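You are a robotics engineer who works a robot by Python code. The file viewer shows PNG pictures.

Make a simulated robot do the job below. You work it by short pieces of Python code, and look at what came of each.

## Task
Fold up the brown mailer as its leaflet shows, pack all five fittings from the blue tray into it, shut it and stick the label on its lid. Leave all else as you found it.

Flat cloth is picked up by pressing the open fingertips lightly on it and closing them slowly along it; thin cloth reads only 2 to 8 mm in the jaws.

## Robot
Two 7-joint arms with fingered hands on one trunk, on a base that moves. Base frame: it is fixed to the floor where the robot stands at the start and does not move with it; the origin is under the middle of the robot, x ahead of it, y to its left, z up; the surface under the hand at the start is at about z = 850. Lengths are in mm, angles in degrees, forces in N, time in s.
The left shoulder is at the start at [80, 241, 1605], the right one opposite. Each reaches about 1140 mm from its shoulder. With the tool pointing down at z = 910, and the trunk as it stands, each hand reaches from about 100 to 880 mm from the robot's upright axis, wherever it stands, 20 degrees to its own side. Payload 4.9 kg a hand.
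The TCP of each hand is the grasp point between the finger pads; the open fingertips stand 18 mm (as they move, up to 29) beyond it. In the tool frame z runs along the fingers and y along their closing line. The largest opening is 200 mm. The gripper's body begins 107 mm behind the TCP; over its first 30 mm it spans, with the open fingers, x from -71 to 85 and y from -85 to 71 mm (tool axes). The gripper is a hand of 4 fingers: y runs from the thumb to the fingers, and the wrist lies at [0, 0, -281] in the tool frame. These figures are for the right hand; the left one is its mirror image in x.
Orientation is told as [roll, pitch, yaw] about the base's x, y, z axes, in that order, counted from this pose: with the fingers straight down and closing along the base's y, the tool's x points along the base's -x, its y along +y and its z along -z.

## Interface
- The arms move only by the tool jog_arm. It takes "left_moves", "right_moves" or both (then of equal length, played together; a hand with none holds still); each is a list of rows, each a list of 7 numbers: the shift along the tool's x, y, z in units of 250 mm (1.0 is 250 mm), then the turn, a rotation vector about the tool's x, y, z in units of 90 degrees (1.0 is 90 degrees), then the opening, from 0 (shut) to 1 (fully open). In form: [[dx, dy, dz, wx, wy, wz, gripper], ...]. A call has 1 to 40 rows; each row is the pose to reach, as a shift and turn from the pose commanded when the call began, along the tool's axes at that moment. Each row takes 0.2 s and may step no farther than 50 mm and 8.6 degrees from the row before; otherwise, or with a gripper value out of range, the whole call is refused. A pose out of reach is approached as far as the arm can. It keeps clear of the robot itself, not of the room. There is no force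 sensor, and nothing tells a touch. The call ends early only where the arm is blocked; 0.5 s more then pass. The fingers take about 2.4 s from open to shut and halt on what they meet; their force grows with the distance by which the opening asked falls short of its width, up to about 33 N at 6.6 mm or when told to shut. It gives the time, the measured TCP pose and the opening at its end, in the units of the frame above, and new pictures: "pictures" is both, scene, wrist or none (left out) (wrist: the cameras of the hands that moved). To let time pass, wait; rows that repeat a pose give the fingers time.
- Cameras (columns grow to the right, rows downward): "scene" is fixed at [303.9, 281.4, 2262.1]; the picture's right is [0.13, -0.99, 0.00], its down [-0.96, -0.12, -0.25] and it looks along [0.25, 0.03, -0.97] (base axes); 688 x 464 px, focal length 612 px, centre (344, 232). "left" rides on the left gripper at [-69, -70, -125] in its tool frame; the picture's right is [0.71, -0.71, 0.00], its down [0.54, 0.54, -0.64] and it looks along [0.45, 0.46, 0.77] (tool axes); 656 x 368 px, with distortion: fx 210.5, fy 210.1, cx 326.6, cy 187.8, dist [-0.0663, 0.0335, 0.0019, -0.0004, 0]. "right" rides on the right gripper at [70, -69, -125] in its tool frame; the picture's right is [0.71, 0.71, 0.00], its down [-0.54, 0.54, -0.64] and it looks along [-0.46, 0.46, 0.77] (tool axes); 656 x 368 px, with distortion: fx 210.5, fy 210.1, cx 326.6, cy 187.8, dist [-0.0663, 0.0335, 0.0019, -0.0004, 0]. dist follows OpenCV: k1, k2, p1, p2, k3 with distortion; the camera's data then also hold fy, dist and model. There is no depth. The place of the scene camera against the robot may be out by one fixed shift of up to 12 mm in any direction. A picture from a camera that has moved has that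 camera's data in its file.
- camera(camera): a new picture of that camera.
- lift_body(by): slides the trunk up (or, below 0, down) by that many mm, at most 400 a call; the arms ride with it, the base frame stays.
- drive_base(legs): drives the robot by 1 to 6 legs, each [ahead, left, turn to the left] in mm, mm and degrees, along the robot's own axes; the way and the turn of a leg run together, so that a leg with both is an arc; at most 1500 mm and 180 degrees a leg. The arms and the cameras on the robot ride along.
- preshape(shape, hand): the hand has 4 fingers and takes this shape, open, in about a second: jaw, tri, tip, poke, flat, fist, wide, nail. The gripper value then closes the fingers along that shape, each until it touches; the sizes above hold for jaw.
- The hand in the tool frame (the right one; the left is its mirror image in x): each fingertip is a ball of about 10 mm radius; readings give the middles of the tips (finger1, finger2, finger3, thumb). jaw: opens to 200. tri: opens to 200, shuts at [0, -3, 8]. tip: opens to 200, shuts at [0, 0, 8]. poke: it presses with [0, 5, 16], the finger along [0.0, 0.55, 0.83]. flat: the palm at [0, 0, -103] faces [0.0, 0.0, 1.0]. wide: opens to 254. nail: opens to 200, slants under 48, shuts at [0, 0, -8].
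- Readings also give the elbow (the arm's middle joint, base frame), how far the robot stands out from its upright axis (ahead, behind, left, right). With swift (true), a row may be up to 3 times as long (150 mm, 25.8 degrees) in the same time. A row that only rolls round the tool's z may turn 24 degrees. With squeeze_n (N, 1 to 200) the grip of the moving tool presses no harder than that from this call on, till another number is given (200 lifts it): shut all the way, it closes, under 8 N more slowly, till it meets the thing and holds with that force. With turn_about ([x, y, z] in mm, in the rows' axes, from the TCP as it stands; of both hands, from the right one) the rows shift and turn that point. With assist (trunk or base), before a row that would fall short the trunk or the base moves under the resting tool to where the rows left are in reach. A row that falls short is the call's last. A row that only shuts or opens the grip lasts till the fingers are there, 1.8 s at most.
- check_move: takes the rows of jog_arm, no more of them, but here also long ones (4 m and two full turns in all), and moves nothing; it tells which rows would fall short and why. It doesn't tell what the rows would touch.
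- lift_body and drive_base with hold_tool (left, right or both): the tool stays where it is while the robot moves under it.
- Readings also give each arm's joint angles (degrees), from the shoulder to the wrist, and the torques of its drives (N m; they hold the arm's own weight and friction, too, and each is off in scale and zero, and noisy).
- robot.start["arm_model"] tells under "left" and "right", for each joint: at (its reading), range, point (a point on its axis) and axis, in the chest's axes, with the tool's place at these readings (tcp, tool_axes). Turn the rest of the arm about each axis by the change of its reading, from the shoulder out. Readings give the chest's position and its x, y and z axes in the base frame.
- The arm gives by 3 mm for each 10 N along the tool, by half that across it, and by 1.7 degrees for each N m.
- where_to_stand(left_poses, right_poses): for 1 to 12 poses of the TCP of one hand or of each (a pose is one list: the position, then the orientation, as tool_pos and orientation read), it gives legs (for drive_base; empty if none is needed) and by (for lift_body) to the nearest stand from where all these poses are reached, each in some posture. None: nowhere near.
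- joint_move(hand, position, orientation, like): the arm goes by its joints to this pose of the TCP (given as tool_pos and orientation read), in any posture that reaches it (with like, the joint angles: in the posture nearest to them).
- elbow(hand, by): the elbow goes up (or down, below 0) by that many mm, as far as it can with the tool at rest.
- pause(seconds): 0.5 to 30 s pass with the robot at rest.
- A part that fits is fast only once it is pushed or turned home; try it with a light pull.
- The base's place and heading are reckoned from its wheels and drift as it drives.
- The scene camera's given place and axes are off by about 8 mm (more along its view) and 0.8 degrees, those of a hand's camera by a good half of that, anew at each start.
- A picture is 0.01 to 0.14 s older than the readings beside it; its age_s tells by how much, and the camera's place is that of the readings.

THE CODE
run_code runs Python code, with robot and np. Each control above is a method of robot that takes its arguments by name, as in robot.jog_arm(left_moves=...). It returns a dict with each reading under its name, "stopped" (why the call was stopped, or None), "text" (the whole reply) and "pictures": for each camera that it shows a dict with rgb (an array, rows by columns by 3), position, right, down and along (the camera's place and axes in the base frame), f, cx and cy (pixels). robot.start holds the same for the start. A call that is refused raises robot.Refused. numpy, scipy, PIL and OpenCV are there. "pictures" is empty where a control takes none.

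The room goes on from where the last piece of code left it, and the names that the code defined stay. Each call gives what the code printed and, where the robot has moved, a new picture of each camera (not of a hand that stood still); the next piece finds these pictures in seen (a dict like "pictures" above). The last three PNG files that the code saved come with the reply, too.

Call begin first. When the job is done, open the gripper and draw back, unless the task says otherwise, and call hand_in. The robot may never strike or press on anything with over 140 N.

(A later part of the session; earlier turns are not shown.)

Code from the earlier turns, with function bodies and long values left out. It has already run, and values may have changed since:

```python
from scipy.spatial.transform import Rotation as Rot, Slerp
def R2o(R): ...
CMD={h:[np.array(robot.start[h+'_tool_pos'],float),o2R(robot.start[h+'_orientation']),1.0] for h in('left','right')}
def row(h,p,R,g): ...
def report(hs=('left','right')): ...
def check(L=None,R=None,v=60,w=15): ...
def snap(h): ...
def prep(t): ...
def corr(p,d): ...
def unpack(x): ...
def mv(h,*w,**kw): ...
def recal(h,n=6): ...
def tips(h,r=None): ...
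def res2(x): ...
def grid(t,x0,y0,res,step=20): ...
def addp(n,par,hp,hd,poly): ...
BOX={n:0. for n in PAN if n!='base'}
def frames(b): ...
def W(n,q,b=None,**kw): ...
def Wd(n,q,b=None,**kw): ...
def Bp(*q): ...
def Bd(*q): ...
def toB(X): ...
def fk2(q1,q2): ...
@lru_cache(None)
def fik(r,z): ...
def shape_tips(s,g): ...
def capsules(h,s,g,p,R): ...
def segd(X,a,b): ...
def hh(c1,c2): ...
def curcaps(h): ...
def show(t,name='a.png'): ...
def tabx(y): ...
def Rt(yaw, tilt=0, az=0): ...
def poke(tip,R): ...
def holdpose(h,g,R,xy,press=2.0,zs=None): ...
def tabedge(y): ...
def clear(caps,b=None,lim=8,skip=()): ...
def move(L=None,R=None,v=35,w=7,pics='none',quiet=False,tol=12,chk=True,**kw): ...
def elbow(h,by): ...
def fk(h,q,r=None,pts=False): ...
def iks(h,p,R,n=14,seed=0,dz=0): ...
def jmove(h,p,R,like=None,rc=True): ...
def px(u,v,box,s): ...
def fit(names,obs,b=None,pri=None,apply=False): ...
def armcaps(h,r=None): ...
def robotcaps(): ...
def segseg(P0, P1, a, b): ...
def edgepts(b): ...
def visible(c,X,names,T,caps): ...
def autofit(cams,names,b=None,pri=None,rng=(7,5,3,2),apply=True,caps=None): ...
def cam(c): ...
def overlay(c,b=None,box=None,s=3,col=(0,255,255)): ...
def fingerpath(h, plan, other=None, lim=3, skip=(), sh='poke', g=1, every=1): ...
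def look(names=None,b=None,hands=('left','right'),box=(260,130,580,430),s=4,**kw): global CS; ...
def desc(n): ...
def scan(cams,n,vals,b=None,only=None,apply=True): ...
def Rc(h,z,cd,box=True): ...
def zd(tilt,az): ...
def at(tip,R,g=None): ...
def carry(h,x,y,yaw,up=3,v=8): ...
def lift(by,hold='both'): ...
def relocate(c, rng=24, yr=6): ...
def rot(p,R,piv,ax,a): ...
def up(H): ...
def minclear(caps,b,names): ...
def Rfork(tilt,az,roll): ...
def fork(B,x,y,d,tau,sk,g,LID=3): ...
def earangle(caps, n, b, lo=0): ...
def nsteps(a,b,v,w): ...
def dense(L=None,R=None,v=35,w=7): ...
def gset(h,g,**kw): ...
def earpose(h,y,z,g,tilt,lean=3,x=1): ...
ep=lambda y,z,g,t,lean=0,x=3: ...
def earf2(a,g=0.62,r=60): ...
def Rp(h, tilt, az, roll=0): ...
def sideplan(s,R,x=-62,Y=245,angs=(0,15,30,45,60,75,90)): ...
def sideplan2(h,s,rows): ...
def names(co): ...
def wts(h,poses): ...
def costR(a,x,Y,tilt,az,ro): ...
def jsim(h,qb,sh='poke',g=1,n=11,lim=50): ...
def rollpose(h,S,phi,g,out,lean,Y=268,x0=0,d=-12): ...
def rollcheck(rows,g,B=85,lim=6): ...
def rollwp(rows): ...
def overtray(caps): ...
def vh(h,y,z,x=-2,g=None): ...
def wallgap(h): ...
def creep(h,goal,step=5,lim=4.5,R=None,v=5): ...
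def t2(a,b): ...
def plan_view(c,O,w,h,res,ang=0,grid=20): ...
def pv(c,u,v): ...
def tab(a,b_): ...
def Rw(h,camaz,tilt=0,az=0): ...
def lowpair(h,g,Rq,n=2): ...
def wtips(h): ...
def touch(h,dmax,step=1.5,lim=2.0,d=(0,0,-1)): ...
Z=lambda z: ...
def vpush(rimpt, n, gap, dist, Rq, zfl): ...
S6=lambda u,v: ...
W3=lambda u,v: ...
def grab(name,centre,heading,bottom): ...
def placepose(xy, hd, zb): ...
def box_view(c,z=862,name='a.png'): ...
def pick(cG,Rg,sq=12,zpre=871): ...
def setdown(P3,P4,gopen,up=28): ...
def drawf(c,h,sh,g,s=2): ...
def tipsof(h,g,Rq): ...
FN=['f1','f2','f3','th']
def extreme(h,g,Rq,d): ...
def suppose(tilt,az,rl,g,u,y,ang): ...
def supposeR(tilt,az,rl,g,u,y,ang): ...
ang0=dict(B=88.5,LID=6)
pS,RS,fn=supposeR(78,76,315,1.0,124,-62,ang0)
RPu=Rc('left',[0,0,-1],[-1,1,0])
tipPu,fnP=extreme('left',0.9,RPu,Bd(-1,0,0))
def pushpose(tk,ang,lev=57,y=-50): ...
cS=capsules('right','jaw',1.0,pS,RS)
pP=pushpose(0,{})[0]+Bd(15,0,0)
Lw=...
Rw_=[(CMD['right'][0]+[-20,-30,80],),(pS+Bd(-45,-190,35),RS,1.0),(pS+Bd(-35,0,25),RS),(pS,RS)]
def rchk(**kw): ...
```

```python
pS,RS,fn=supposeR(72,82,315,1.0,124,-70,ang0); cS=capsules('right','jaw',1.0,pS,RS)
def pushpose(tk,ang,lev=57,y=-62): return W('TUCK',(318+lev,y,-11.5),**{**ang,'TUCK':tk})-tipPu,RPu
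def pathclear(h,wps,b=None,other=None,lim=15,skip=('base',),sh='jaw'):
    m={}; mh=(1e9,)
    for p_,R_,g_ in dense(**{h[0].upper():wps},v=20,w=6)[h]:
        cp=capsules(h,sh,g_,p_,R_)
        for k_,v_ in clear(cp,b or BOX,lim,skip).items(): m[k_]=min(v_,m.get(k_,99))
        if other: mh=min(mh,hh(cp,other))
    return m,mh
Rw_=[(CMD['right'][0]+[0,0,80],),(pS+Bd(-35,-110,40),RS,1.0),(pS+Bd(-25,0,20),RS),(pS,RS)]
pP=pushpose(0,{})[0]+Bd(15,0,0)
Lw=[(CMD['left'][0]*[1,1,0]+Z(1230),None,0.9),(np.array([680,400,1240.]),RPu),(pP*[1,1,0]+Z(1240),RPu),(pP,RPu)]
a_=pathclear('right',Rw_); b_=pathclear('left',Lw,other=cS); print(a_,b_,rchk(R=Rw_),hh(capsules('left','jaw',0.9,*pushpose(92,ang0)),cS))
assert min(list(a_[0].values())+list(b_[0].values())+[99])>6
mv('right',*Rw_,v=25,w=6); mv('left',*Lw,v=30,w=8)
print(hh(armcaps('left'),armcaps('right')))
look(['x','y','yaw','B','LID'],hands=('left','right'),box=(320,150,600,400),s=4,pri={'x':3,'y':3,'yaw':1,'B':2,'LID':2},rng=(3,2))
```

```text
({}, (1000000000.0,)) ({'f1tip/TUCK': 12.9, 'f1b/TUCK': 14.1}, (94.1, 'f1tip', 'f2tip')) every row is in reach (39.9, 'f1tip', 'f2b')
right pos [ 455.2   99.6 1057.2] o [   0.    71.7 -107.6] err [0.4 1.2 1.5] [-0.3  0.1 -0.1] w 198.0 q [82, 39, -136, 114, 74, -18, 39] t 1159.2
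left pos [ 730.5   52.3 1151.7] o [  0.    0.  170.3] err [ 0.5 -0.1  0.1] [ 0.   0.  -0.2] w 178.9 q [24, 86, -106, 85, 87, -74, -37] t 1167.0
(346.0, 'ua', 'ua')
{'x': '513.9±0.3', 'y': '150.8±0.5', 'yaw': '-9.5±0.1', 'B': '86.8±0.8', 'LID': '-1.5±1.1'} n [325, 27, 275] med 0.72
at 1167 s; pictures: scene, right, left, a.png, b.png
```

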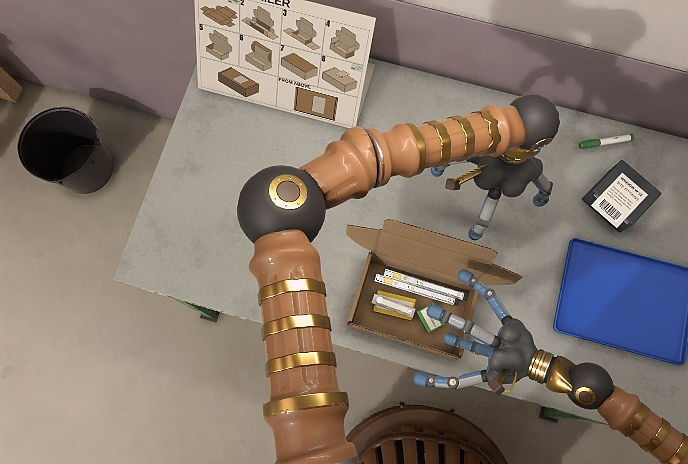

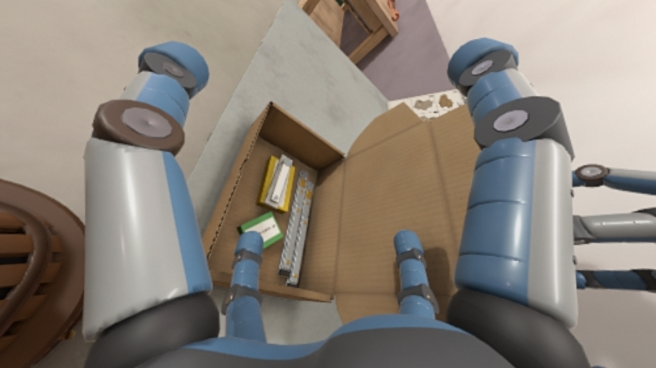

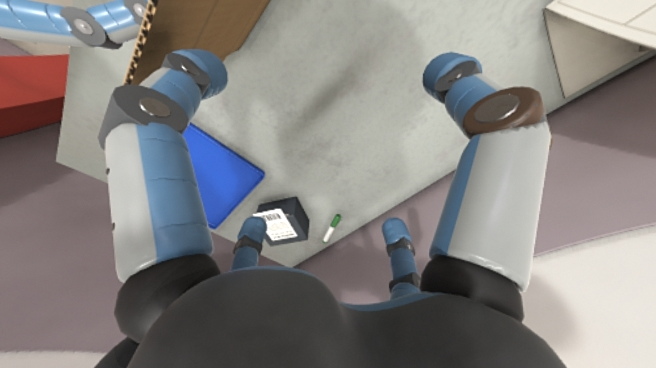

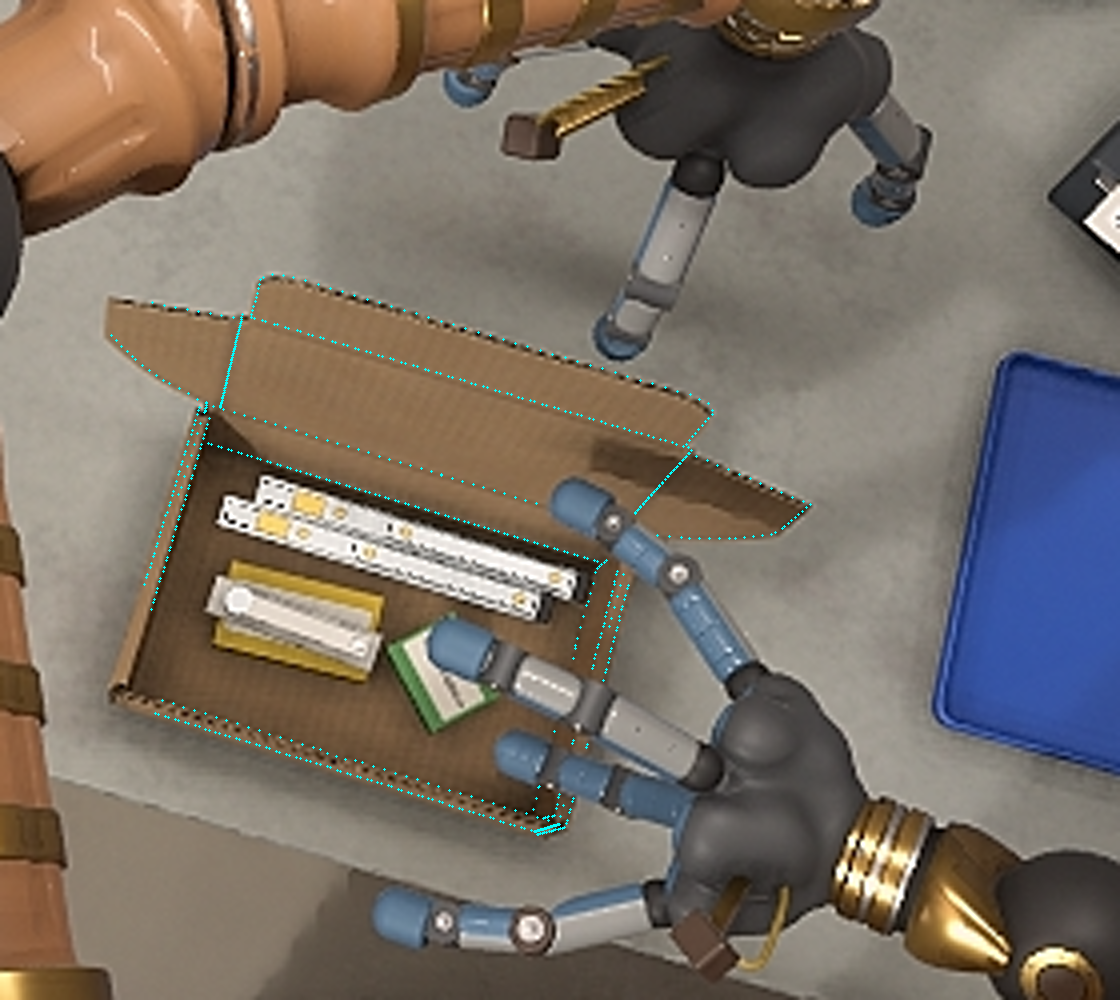

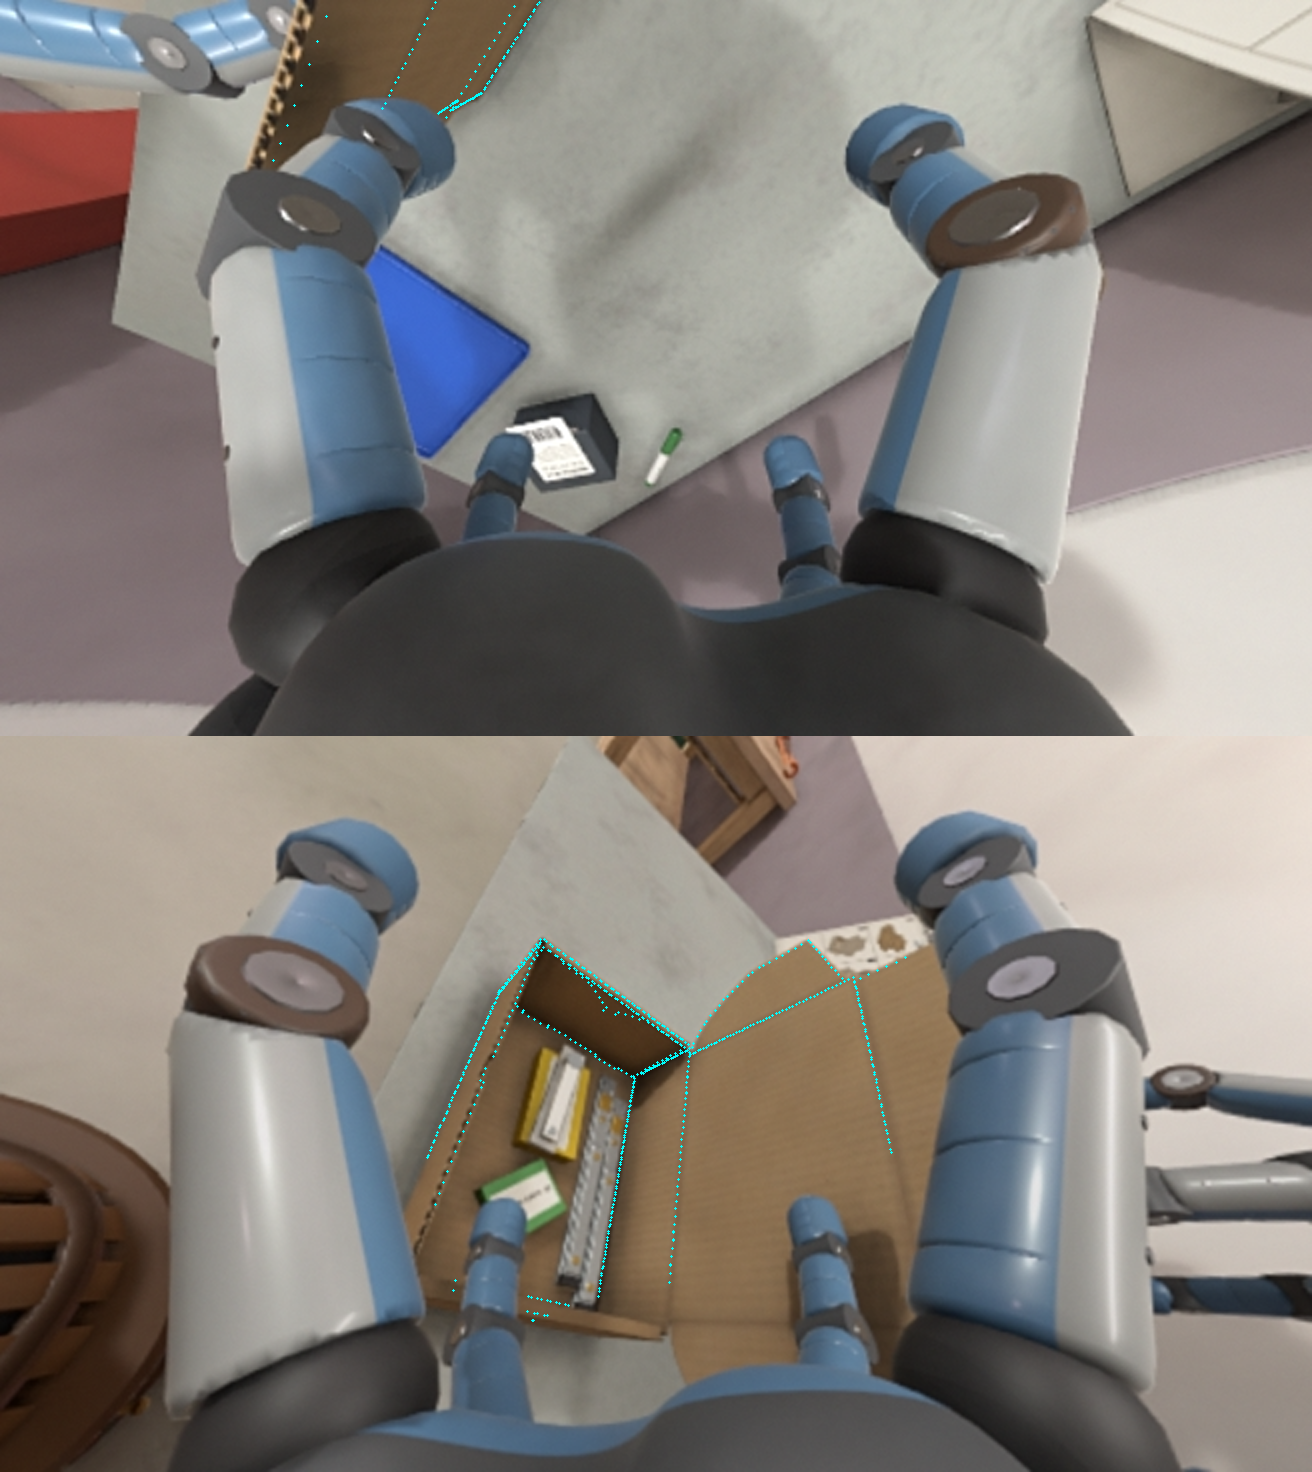

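```python
BOX.update(x=513,y=152,yaw=-9.5,B=86.5,LID=-1.3)
mv('left',pushpose(0,{}),pushpose(0,ang0),*[pushpose(t_,ang0) for t_ in (10,20,35)],v=6)
report(['right'])
look(['x','y','yaw','LID','TUCK'],{**ang0,'TUCK':35},hands=('left','right'),box=(320,150,600,400),s=4,pri={'x':5,'y':5,'yaw':2,'LID':4,'TUCK':10},rng=(4,3,2))
```

```text
left pos [ 645.5   68.1 1147.1] o [-1.000e-01 -2.000e-01  1.703e+02] err [ 1.4  1.  -0.2] [ 0.1  0.2 -0.2] w 179.9 q [30, 87, -108, 101, 83, -72, -27] t 1170.9
right pos [ 453.5   98.6 1054.8] o [  -0.5   71.7 -108.2] err [-1.3  0.2 -0.9] [-0.2  0.2 -0.2] w 198.5 q [83, 39, -137, 114, 73, -18, 40] t 1170.9
{'x': '514.8±0.3', 'y': '150.4±0.5', 'yaw': '-8.9±0.1', 'LID': '10.1±0.3', 'TUCK': '28.6±1.2'} n [296, 38, 263] med 0.92
at 1171 s; pictures: scene, left, a.png, b.png
```

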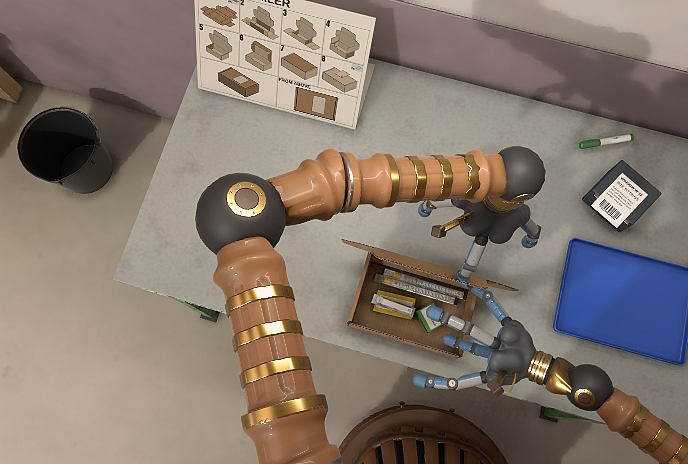

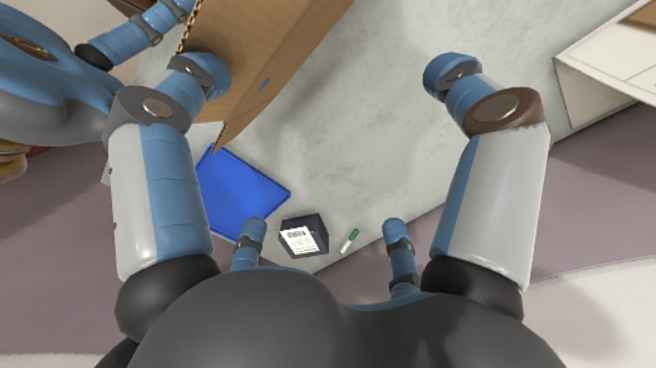

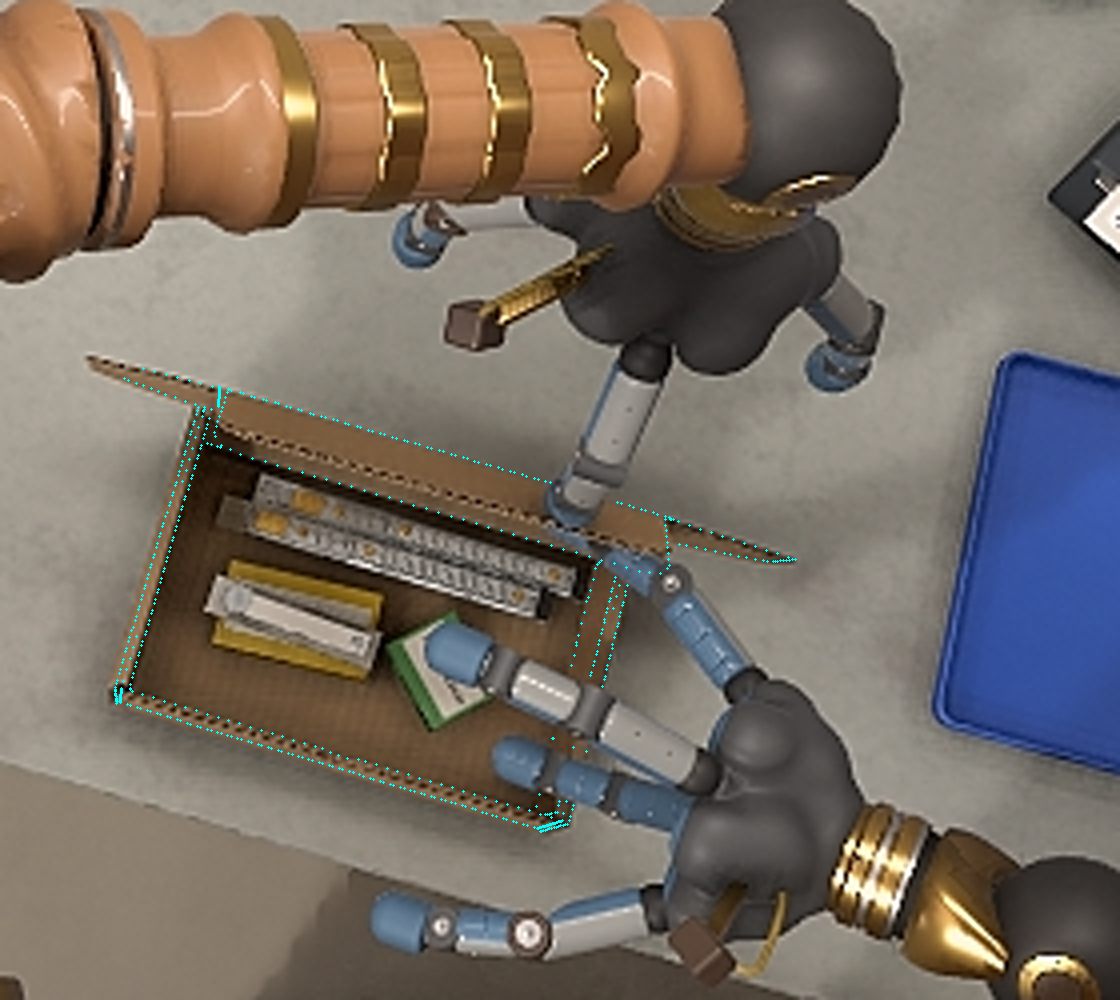

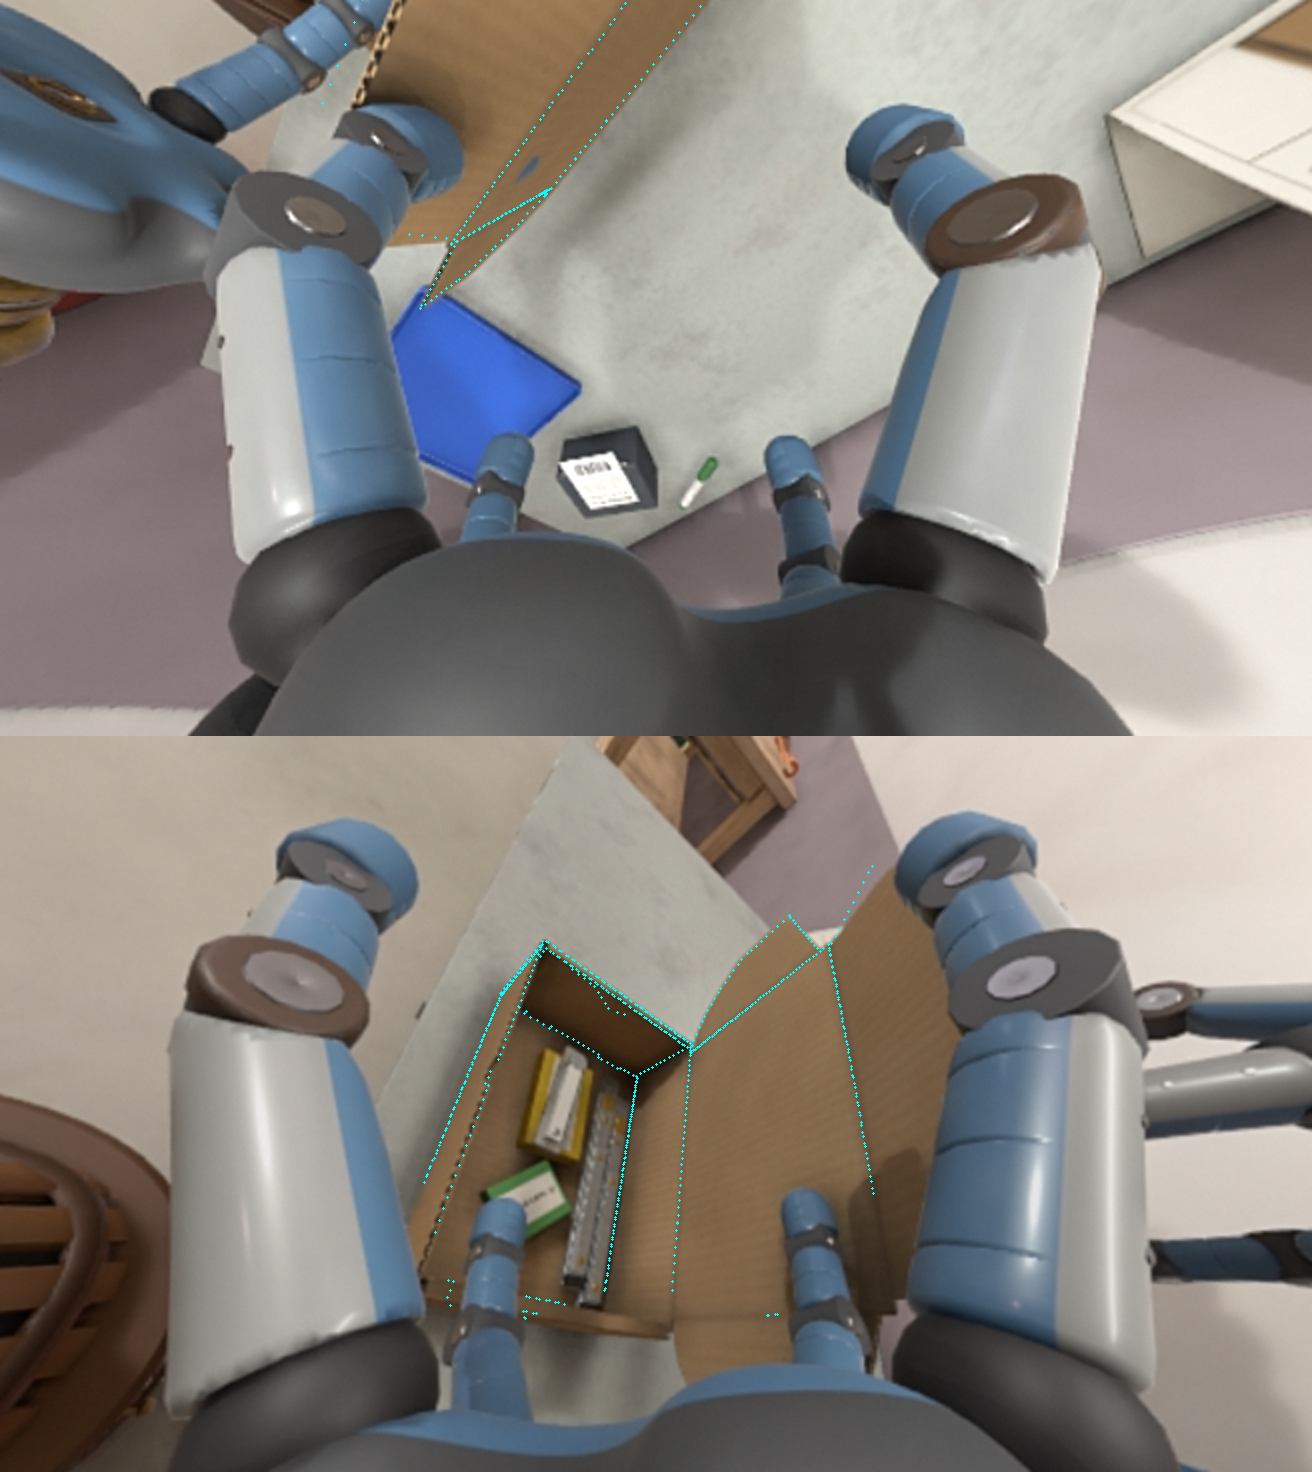

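```python
BOX.update(x=513.5,y=151.5,yaw=-9.3)
ang1=dict(B=88.5,LID=9.5)
def pushpose(tk,ang,lev=56,y=-62,d=-9): return W('TUCK',(318+lev,y,d),**{**ang,'TUCK':tk})-tipPu,RPu
mv('left',*[pushpose(t_,ang1) for t_ in (35,45,55,65)],v=6); report(['right'])
look(['x','y','yaw','LID','TUCK'],{**ang1,'TUCK':62},hands=('left','right'),box=(320,150,600,400),s=4,pri={'x':5,'y':5,'yaw':2,'LID':4,'TUCK':10},rng=(5,3,2))
```

```text
left pos [ 611.9   70.8 1121. ] o [ 1.000e-01 -5.000e-01  1.704e+02] err [-0.2 -1.3  1.1] [-0.   0.5 -0.1] w 181.3 q [31, 86, -111, 105, 80, -71, -23] t 1173.2
right pos [ 454.    98.9 1053.3] o [  -3.    71.7 -110.3] err [-0.8  0.5 -2.4] [0.  1.  0.1] w 198.9 q [83, 39, -137, 114, 74, -19, 39] t 1173.2
{'x': '516.9±0.6', 'y': '141.5±0.5', 'yaw': '-4.3±0.3', 'LID': '14.1±0.3', 'TUCK': '58.4±0.8'} n [192, 28, 203] med 0.96
at 1173 s; pictures: scene, left, a.png, b.png
```

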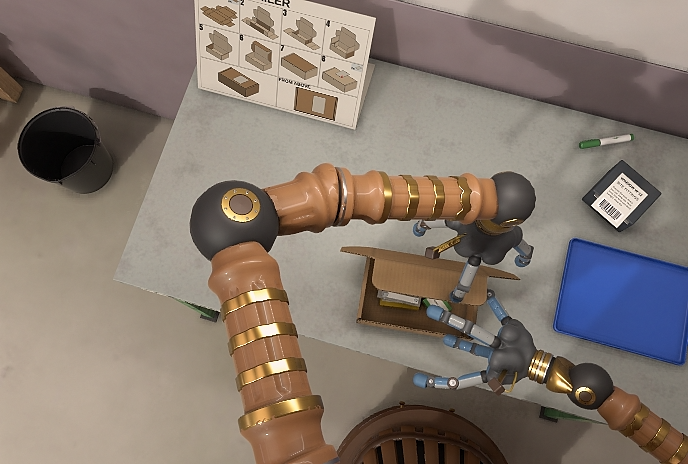

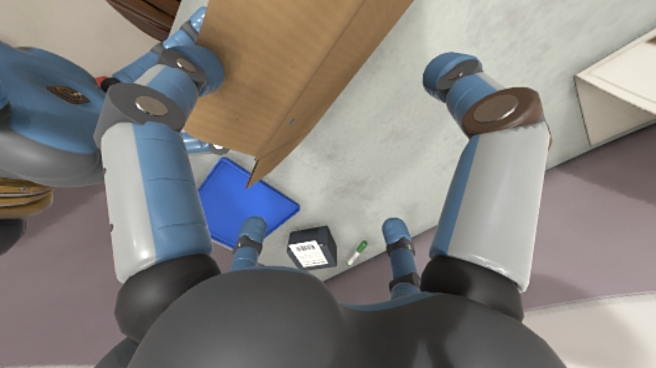

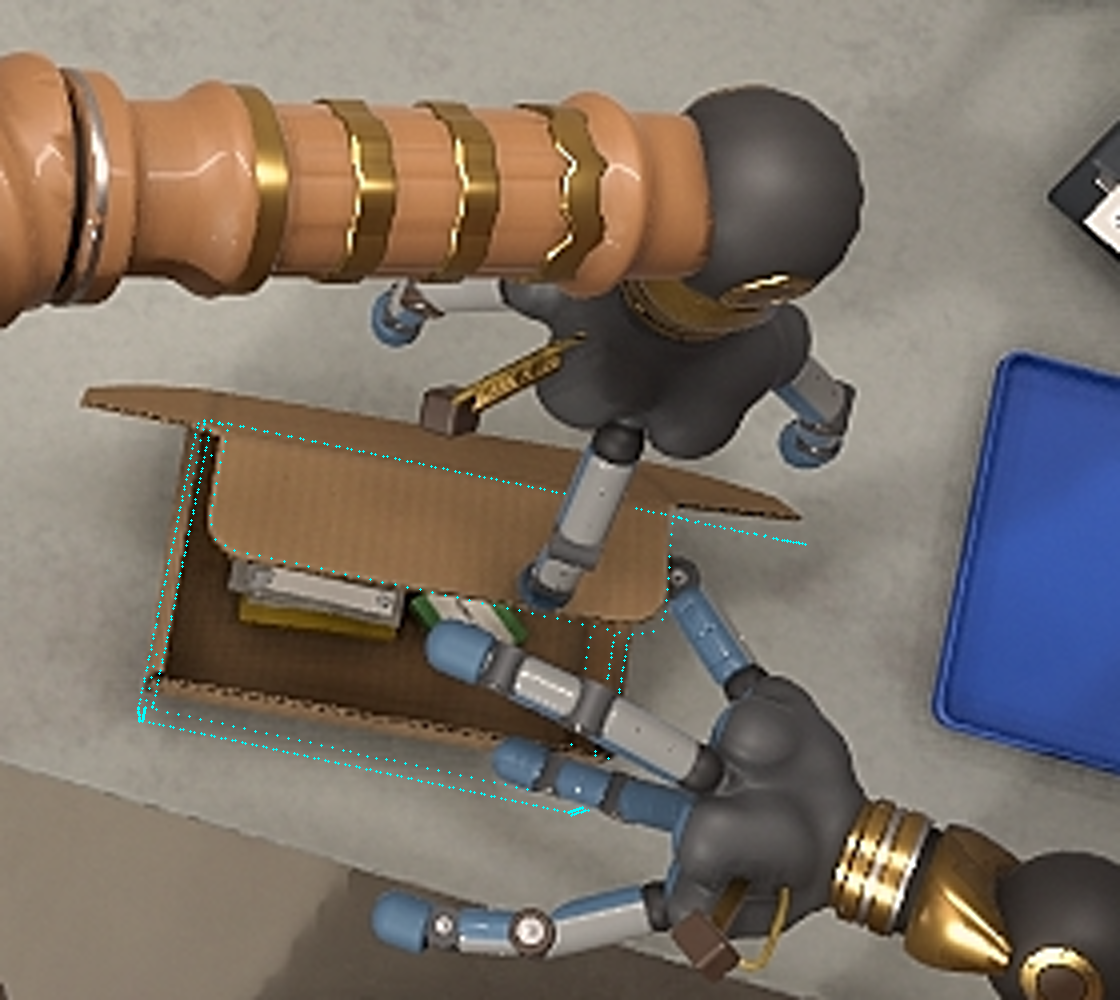

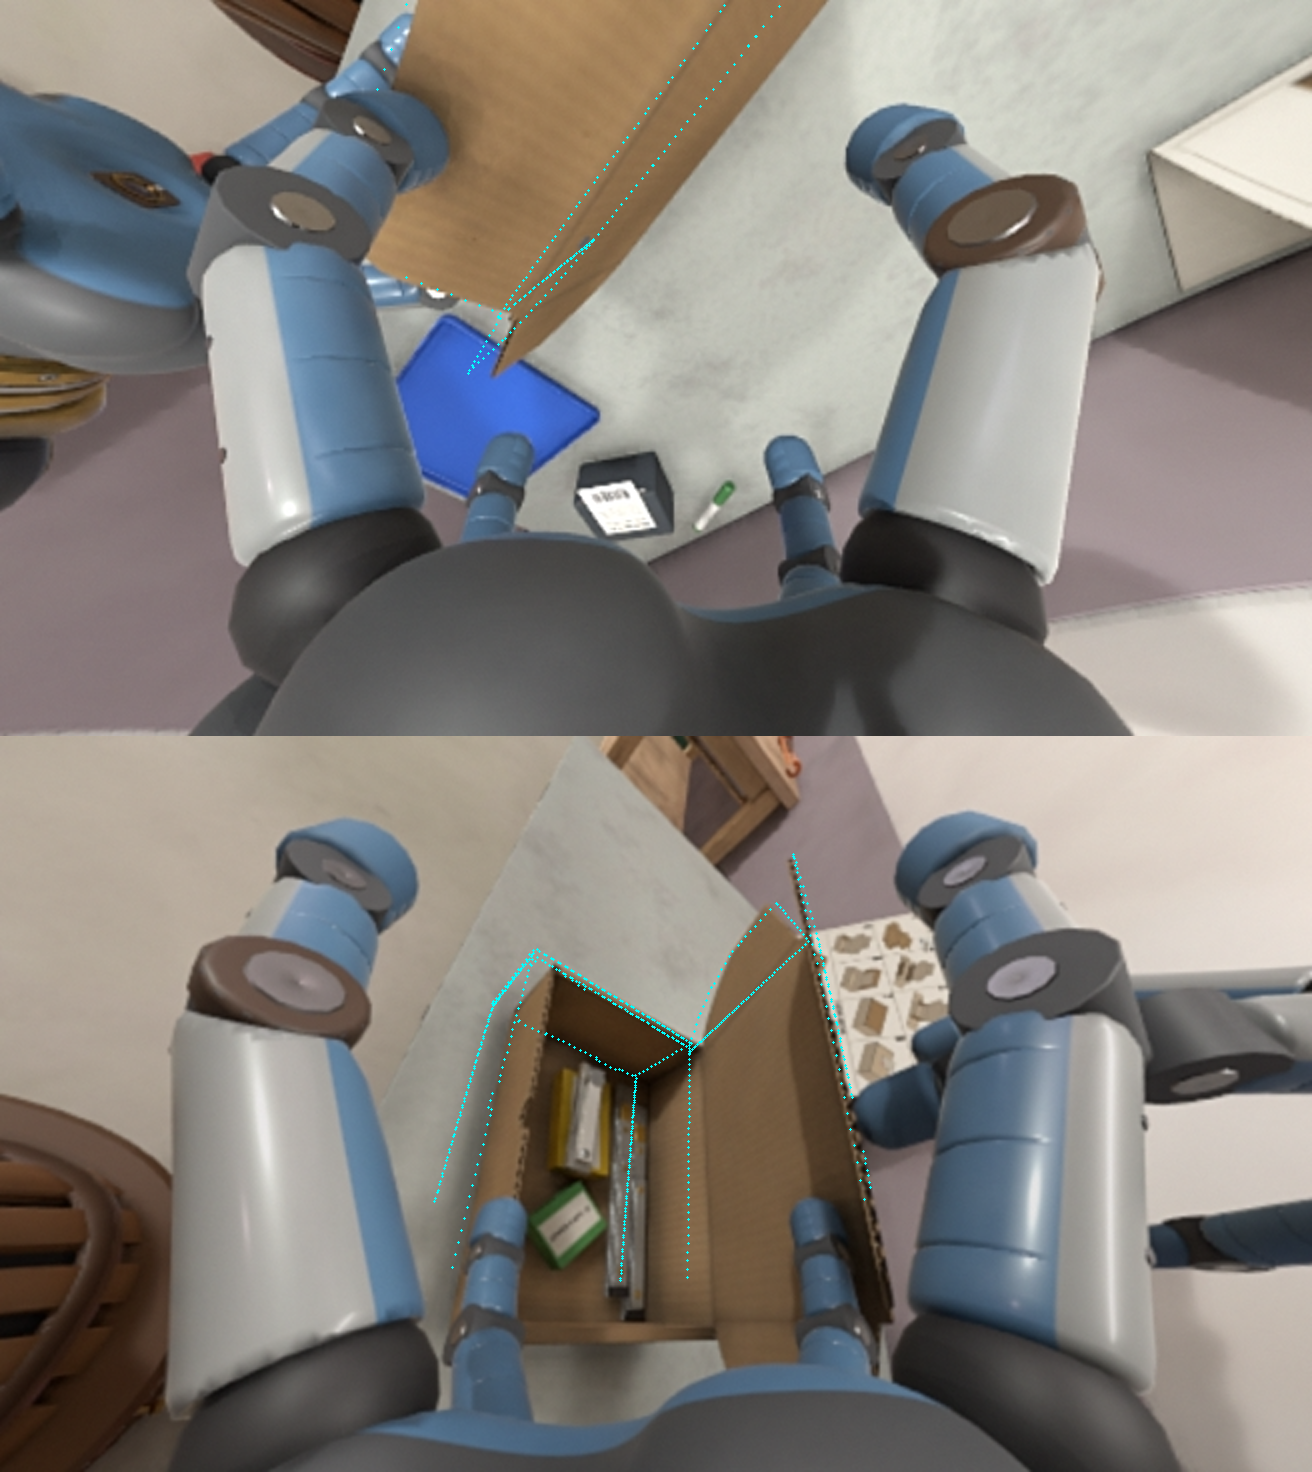

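```python
look(['x','y','yaw','B','LID','TUCK','rx','ry'],dict(x=543,y=134,yaw=-1.5,B=88,LID=22,TUCK=50),hands=('left','right'),box=(320,150,600,400),s=4,pri={'x':10,'y':10,'yaw':4,'B':2,'LID':6,'TUCK':10,'rx':2,'ry':3},rng=(8,6,4,3,2))
```

```text
{'x': '541.0±0.5', 'y': '140.4±0.5', 'yaw': '-1.6±0.1', 'B': '88.7±0.6', 'LID': '20.5±1.1', 'TUCK': '46.4±0.9', 'rx': '-0.1±0.2', 'ry': '-1.4±0.5'} n [279, 63, 301] med 0.73
at 1173 s; pictures: a.png, b.png
```

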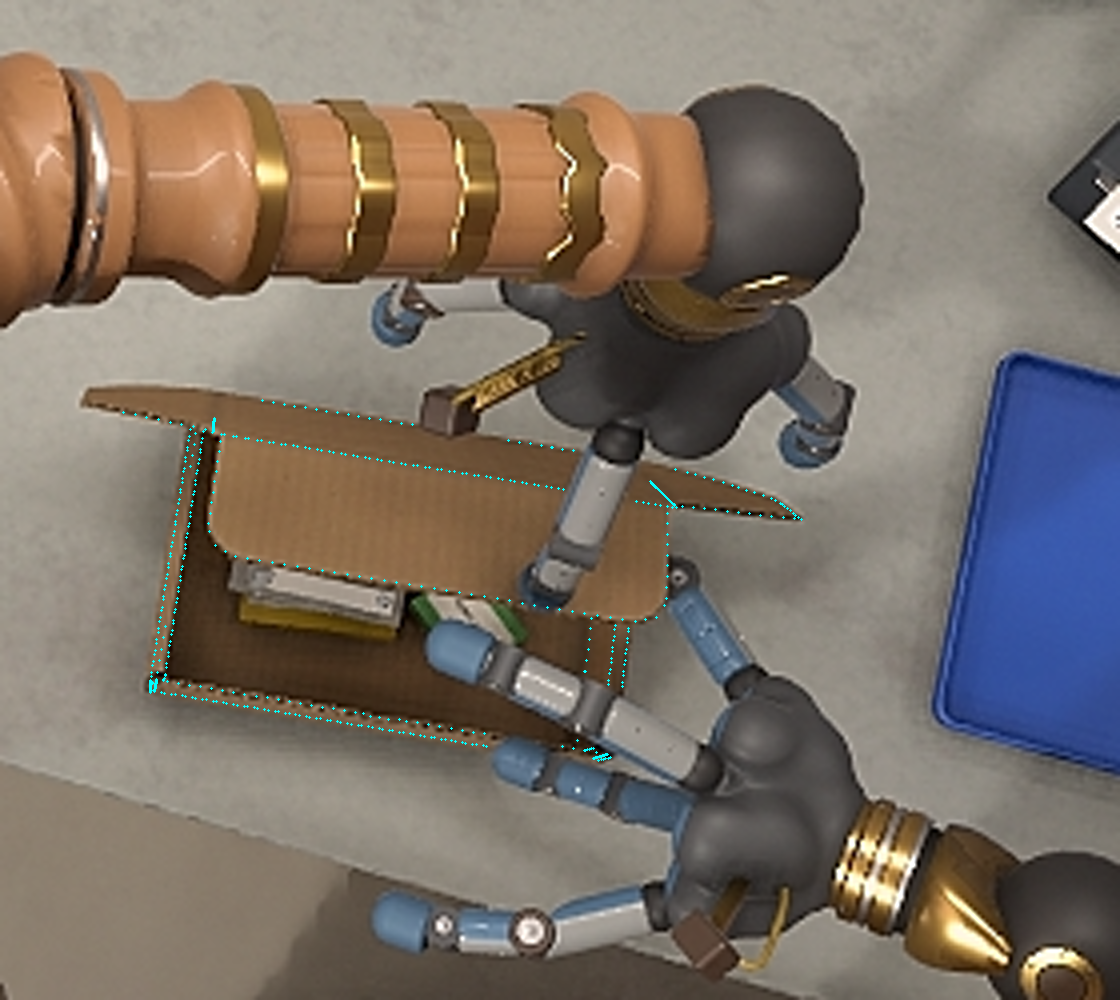

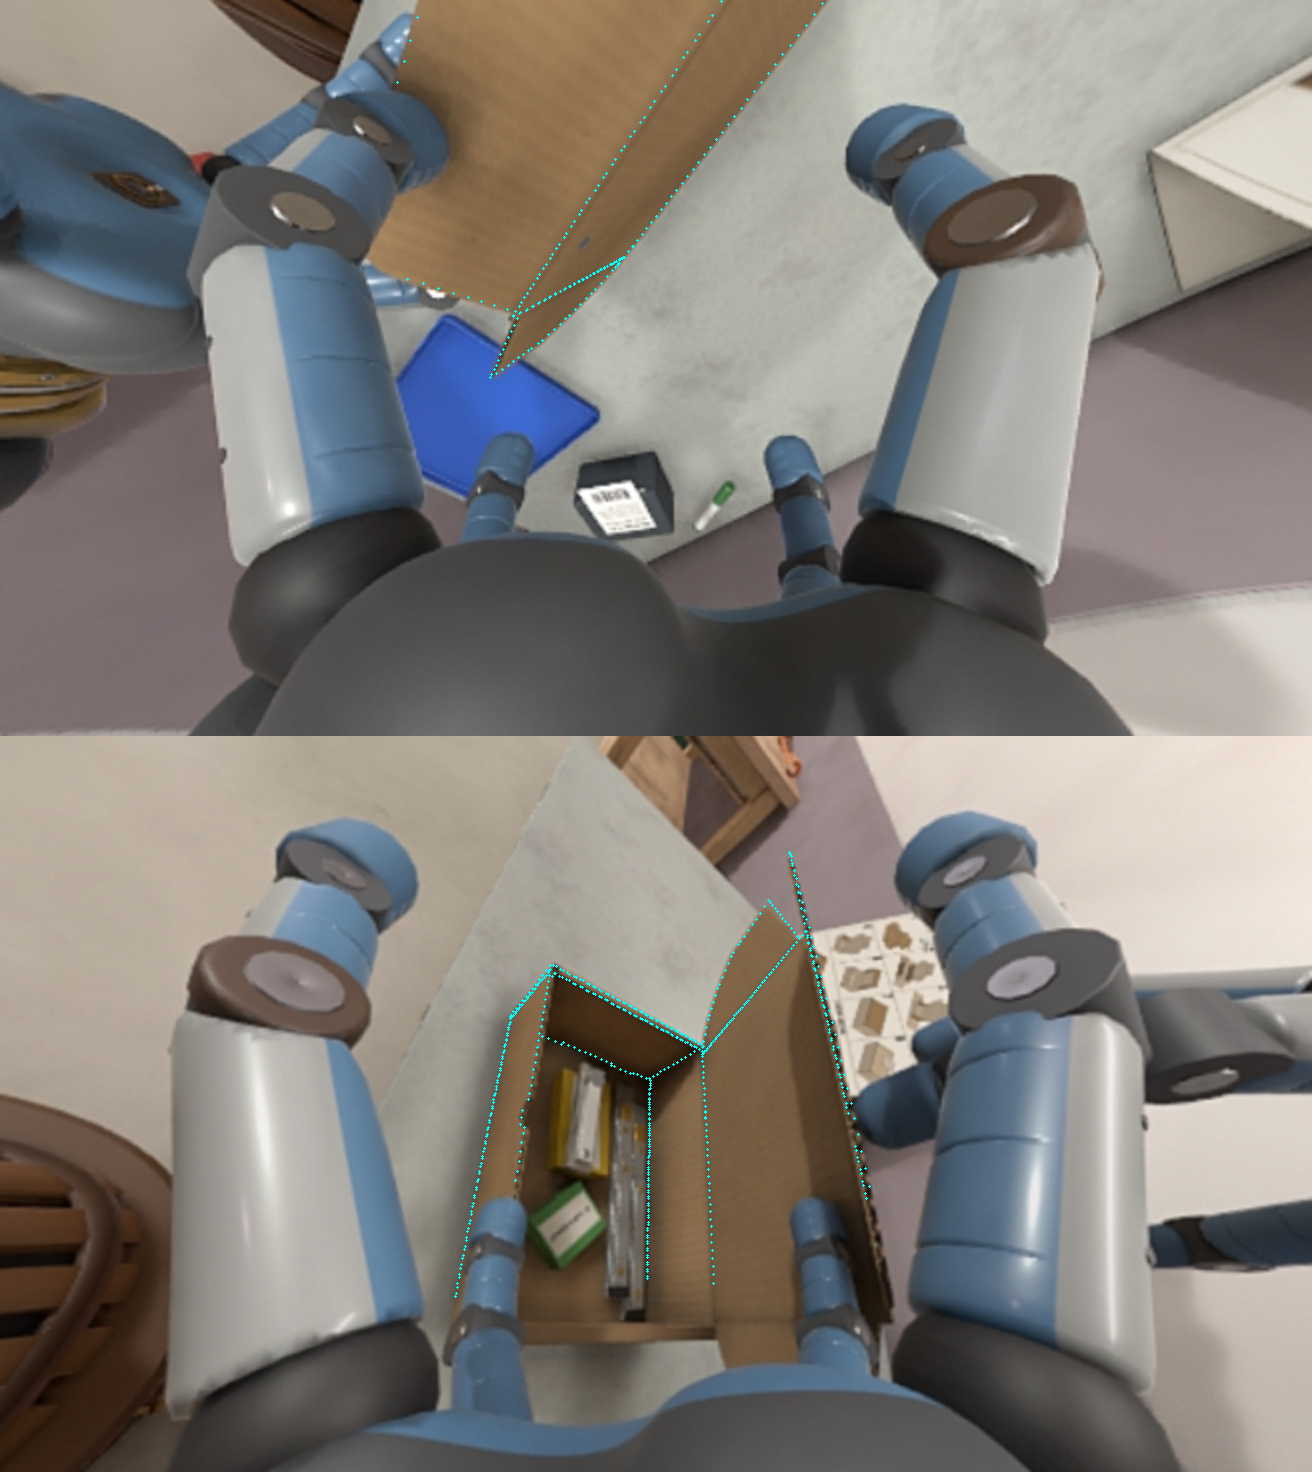

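```python
BOX.update(rx=0,ry=0,LID=BOX['LID']+1.4)
def inpanel(n,X,b=None): R_,t_=frames(b or BOX)[n]; return (np.array(X)-t_)@R_
def contacts():
    print('support on LID',inpanel('LID',wtips('right')[1]).round(1),'pusher on TUCK',inpanel('TUCK',wtips('left')[0]).round(1),{k:round(BOX[k],1) for k in('x','y','yaw','B','LID','TUCK')})
contacts()
q0=inpanel('TUCK',wtips('left')[0]); tk0=BOX['TUCK']; P0=W('TUCK',q0); pL=CMD['left'][0].copy(); pR=CMD['right'][0].copy(); dn=Wd('LID',(-1,0,0))
mv('right',(pR+dn*6,),v=3,quiet=True)
Lw=[(pL+W('TUCK',q0-[i*1.0,0,0],TUCK=tk0+5*i)-P0,) for i in (1,2,3,4)]; Rw_=[(pR+dn*(6+1.5*i),) for i in (1,2,3,4)]
print(clear(capsules('left','jaw',0.9,Lw[-1][0],RPu),{**BOX,'TUCK':tk0+20},12),clear(capsules('right','jaw',1,Rw_[-1][0],RS),{**BOX,'TUCK':tk0+20},12),hh(capsules('left','jaw',0.9,Lw[-1][0],RPu),capsules('right','jaw',1,Rw_[-1][0],RS)))
move(L=Lw,R=Rw_,v=4)
look(['x','y','yaw','B','LID','TUCK'],dict(TUCK=tk0+17),hands=('left','right'),box=(320,150,600,400),s=4,pri={'x':10,'y':10,'yaw':4,'B':2,'LID':6,'TUCK':10},rng=(8,6,4,3,2)); contacts()
```

```text
support on LID [291.5 -68.4  13.6] pusher on TUCK [383.  -54.1 -12.2] {'x': 541.0, 'y': 140.4, 'yaw': -1.6, 'B': 88.7, 'LID': 21.9, 'TUCK': 46.4}
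{'f1tip/TUCK': -1.5} {'f3tip/F': -0.3, 'f2b/LID': 9.4, 'f2tip/LID': 1.8, 'f2a/TUCK': 8.0, 'f2b/TUCK': 9.1} (33.8, 'f1b', 'f1b')
left pos [ 606.    73.  1098.7] o [-1.000e-01 -8.000e-01  1.704e+02] err [-0.9  0.8  0. ] [ 0.2  0.8 -0.1] w 180.5 q [31, 85, -113, 105, 79, -70, -23] t 1176.2
right pos [ 456.8   97.6 1044.5] o [  -0.2   71.9 -107.8] err [-2.2 -0.7  0.1] [-0.1  0.1 -0.1] w 198.5 q [81, 39, -136, 112, 77, -17, 36] t 1176.2
{'x': '542.1±0.3', 'y': '141.2±0.4', 'yaw': '-1.6±0.1', 'B': '89.2±0.6', 'LID': '21.6±1.0', 'TUCK': '64.4±0.9'} n [236, 63, 290] med 0.77
support on LID [284.9 -69.1  14.5] pusher on TUCK [378.8 -51.8  -8.9] {'x': 542.1, 'y': 141.2, 'yaw': -1.6, 'B': 89.2, 'LID': 21.6, 'TUCK': 64.4}
at 1176 s; pictures: scene, right, left, a.png, b.png
```

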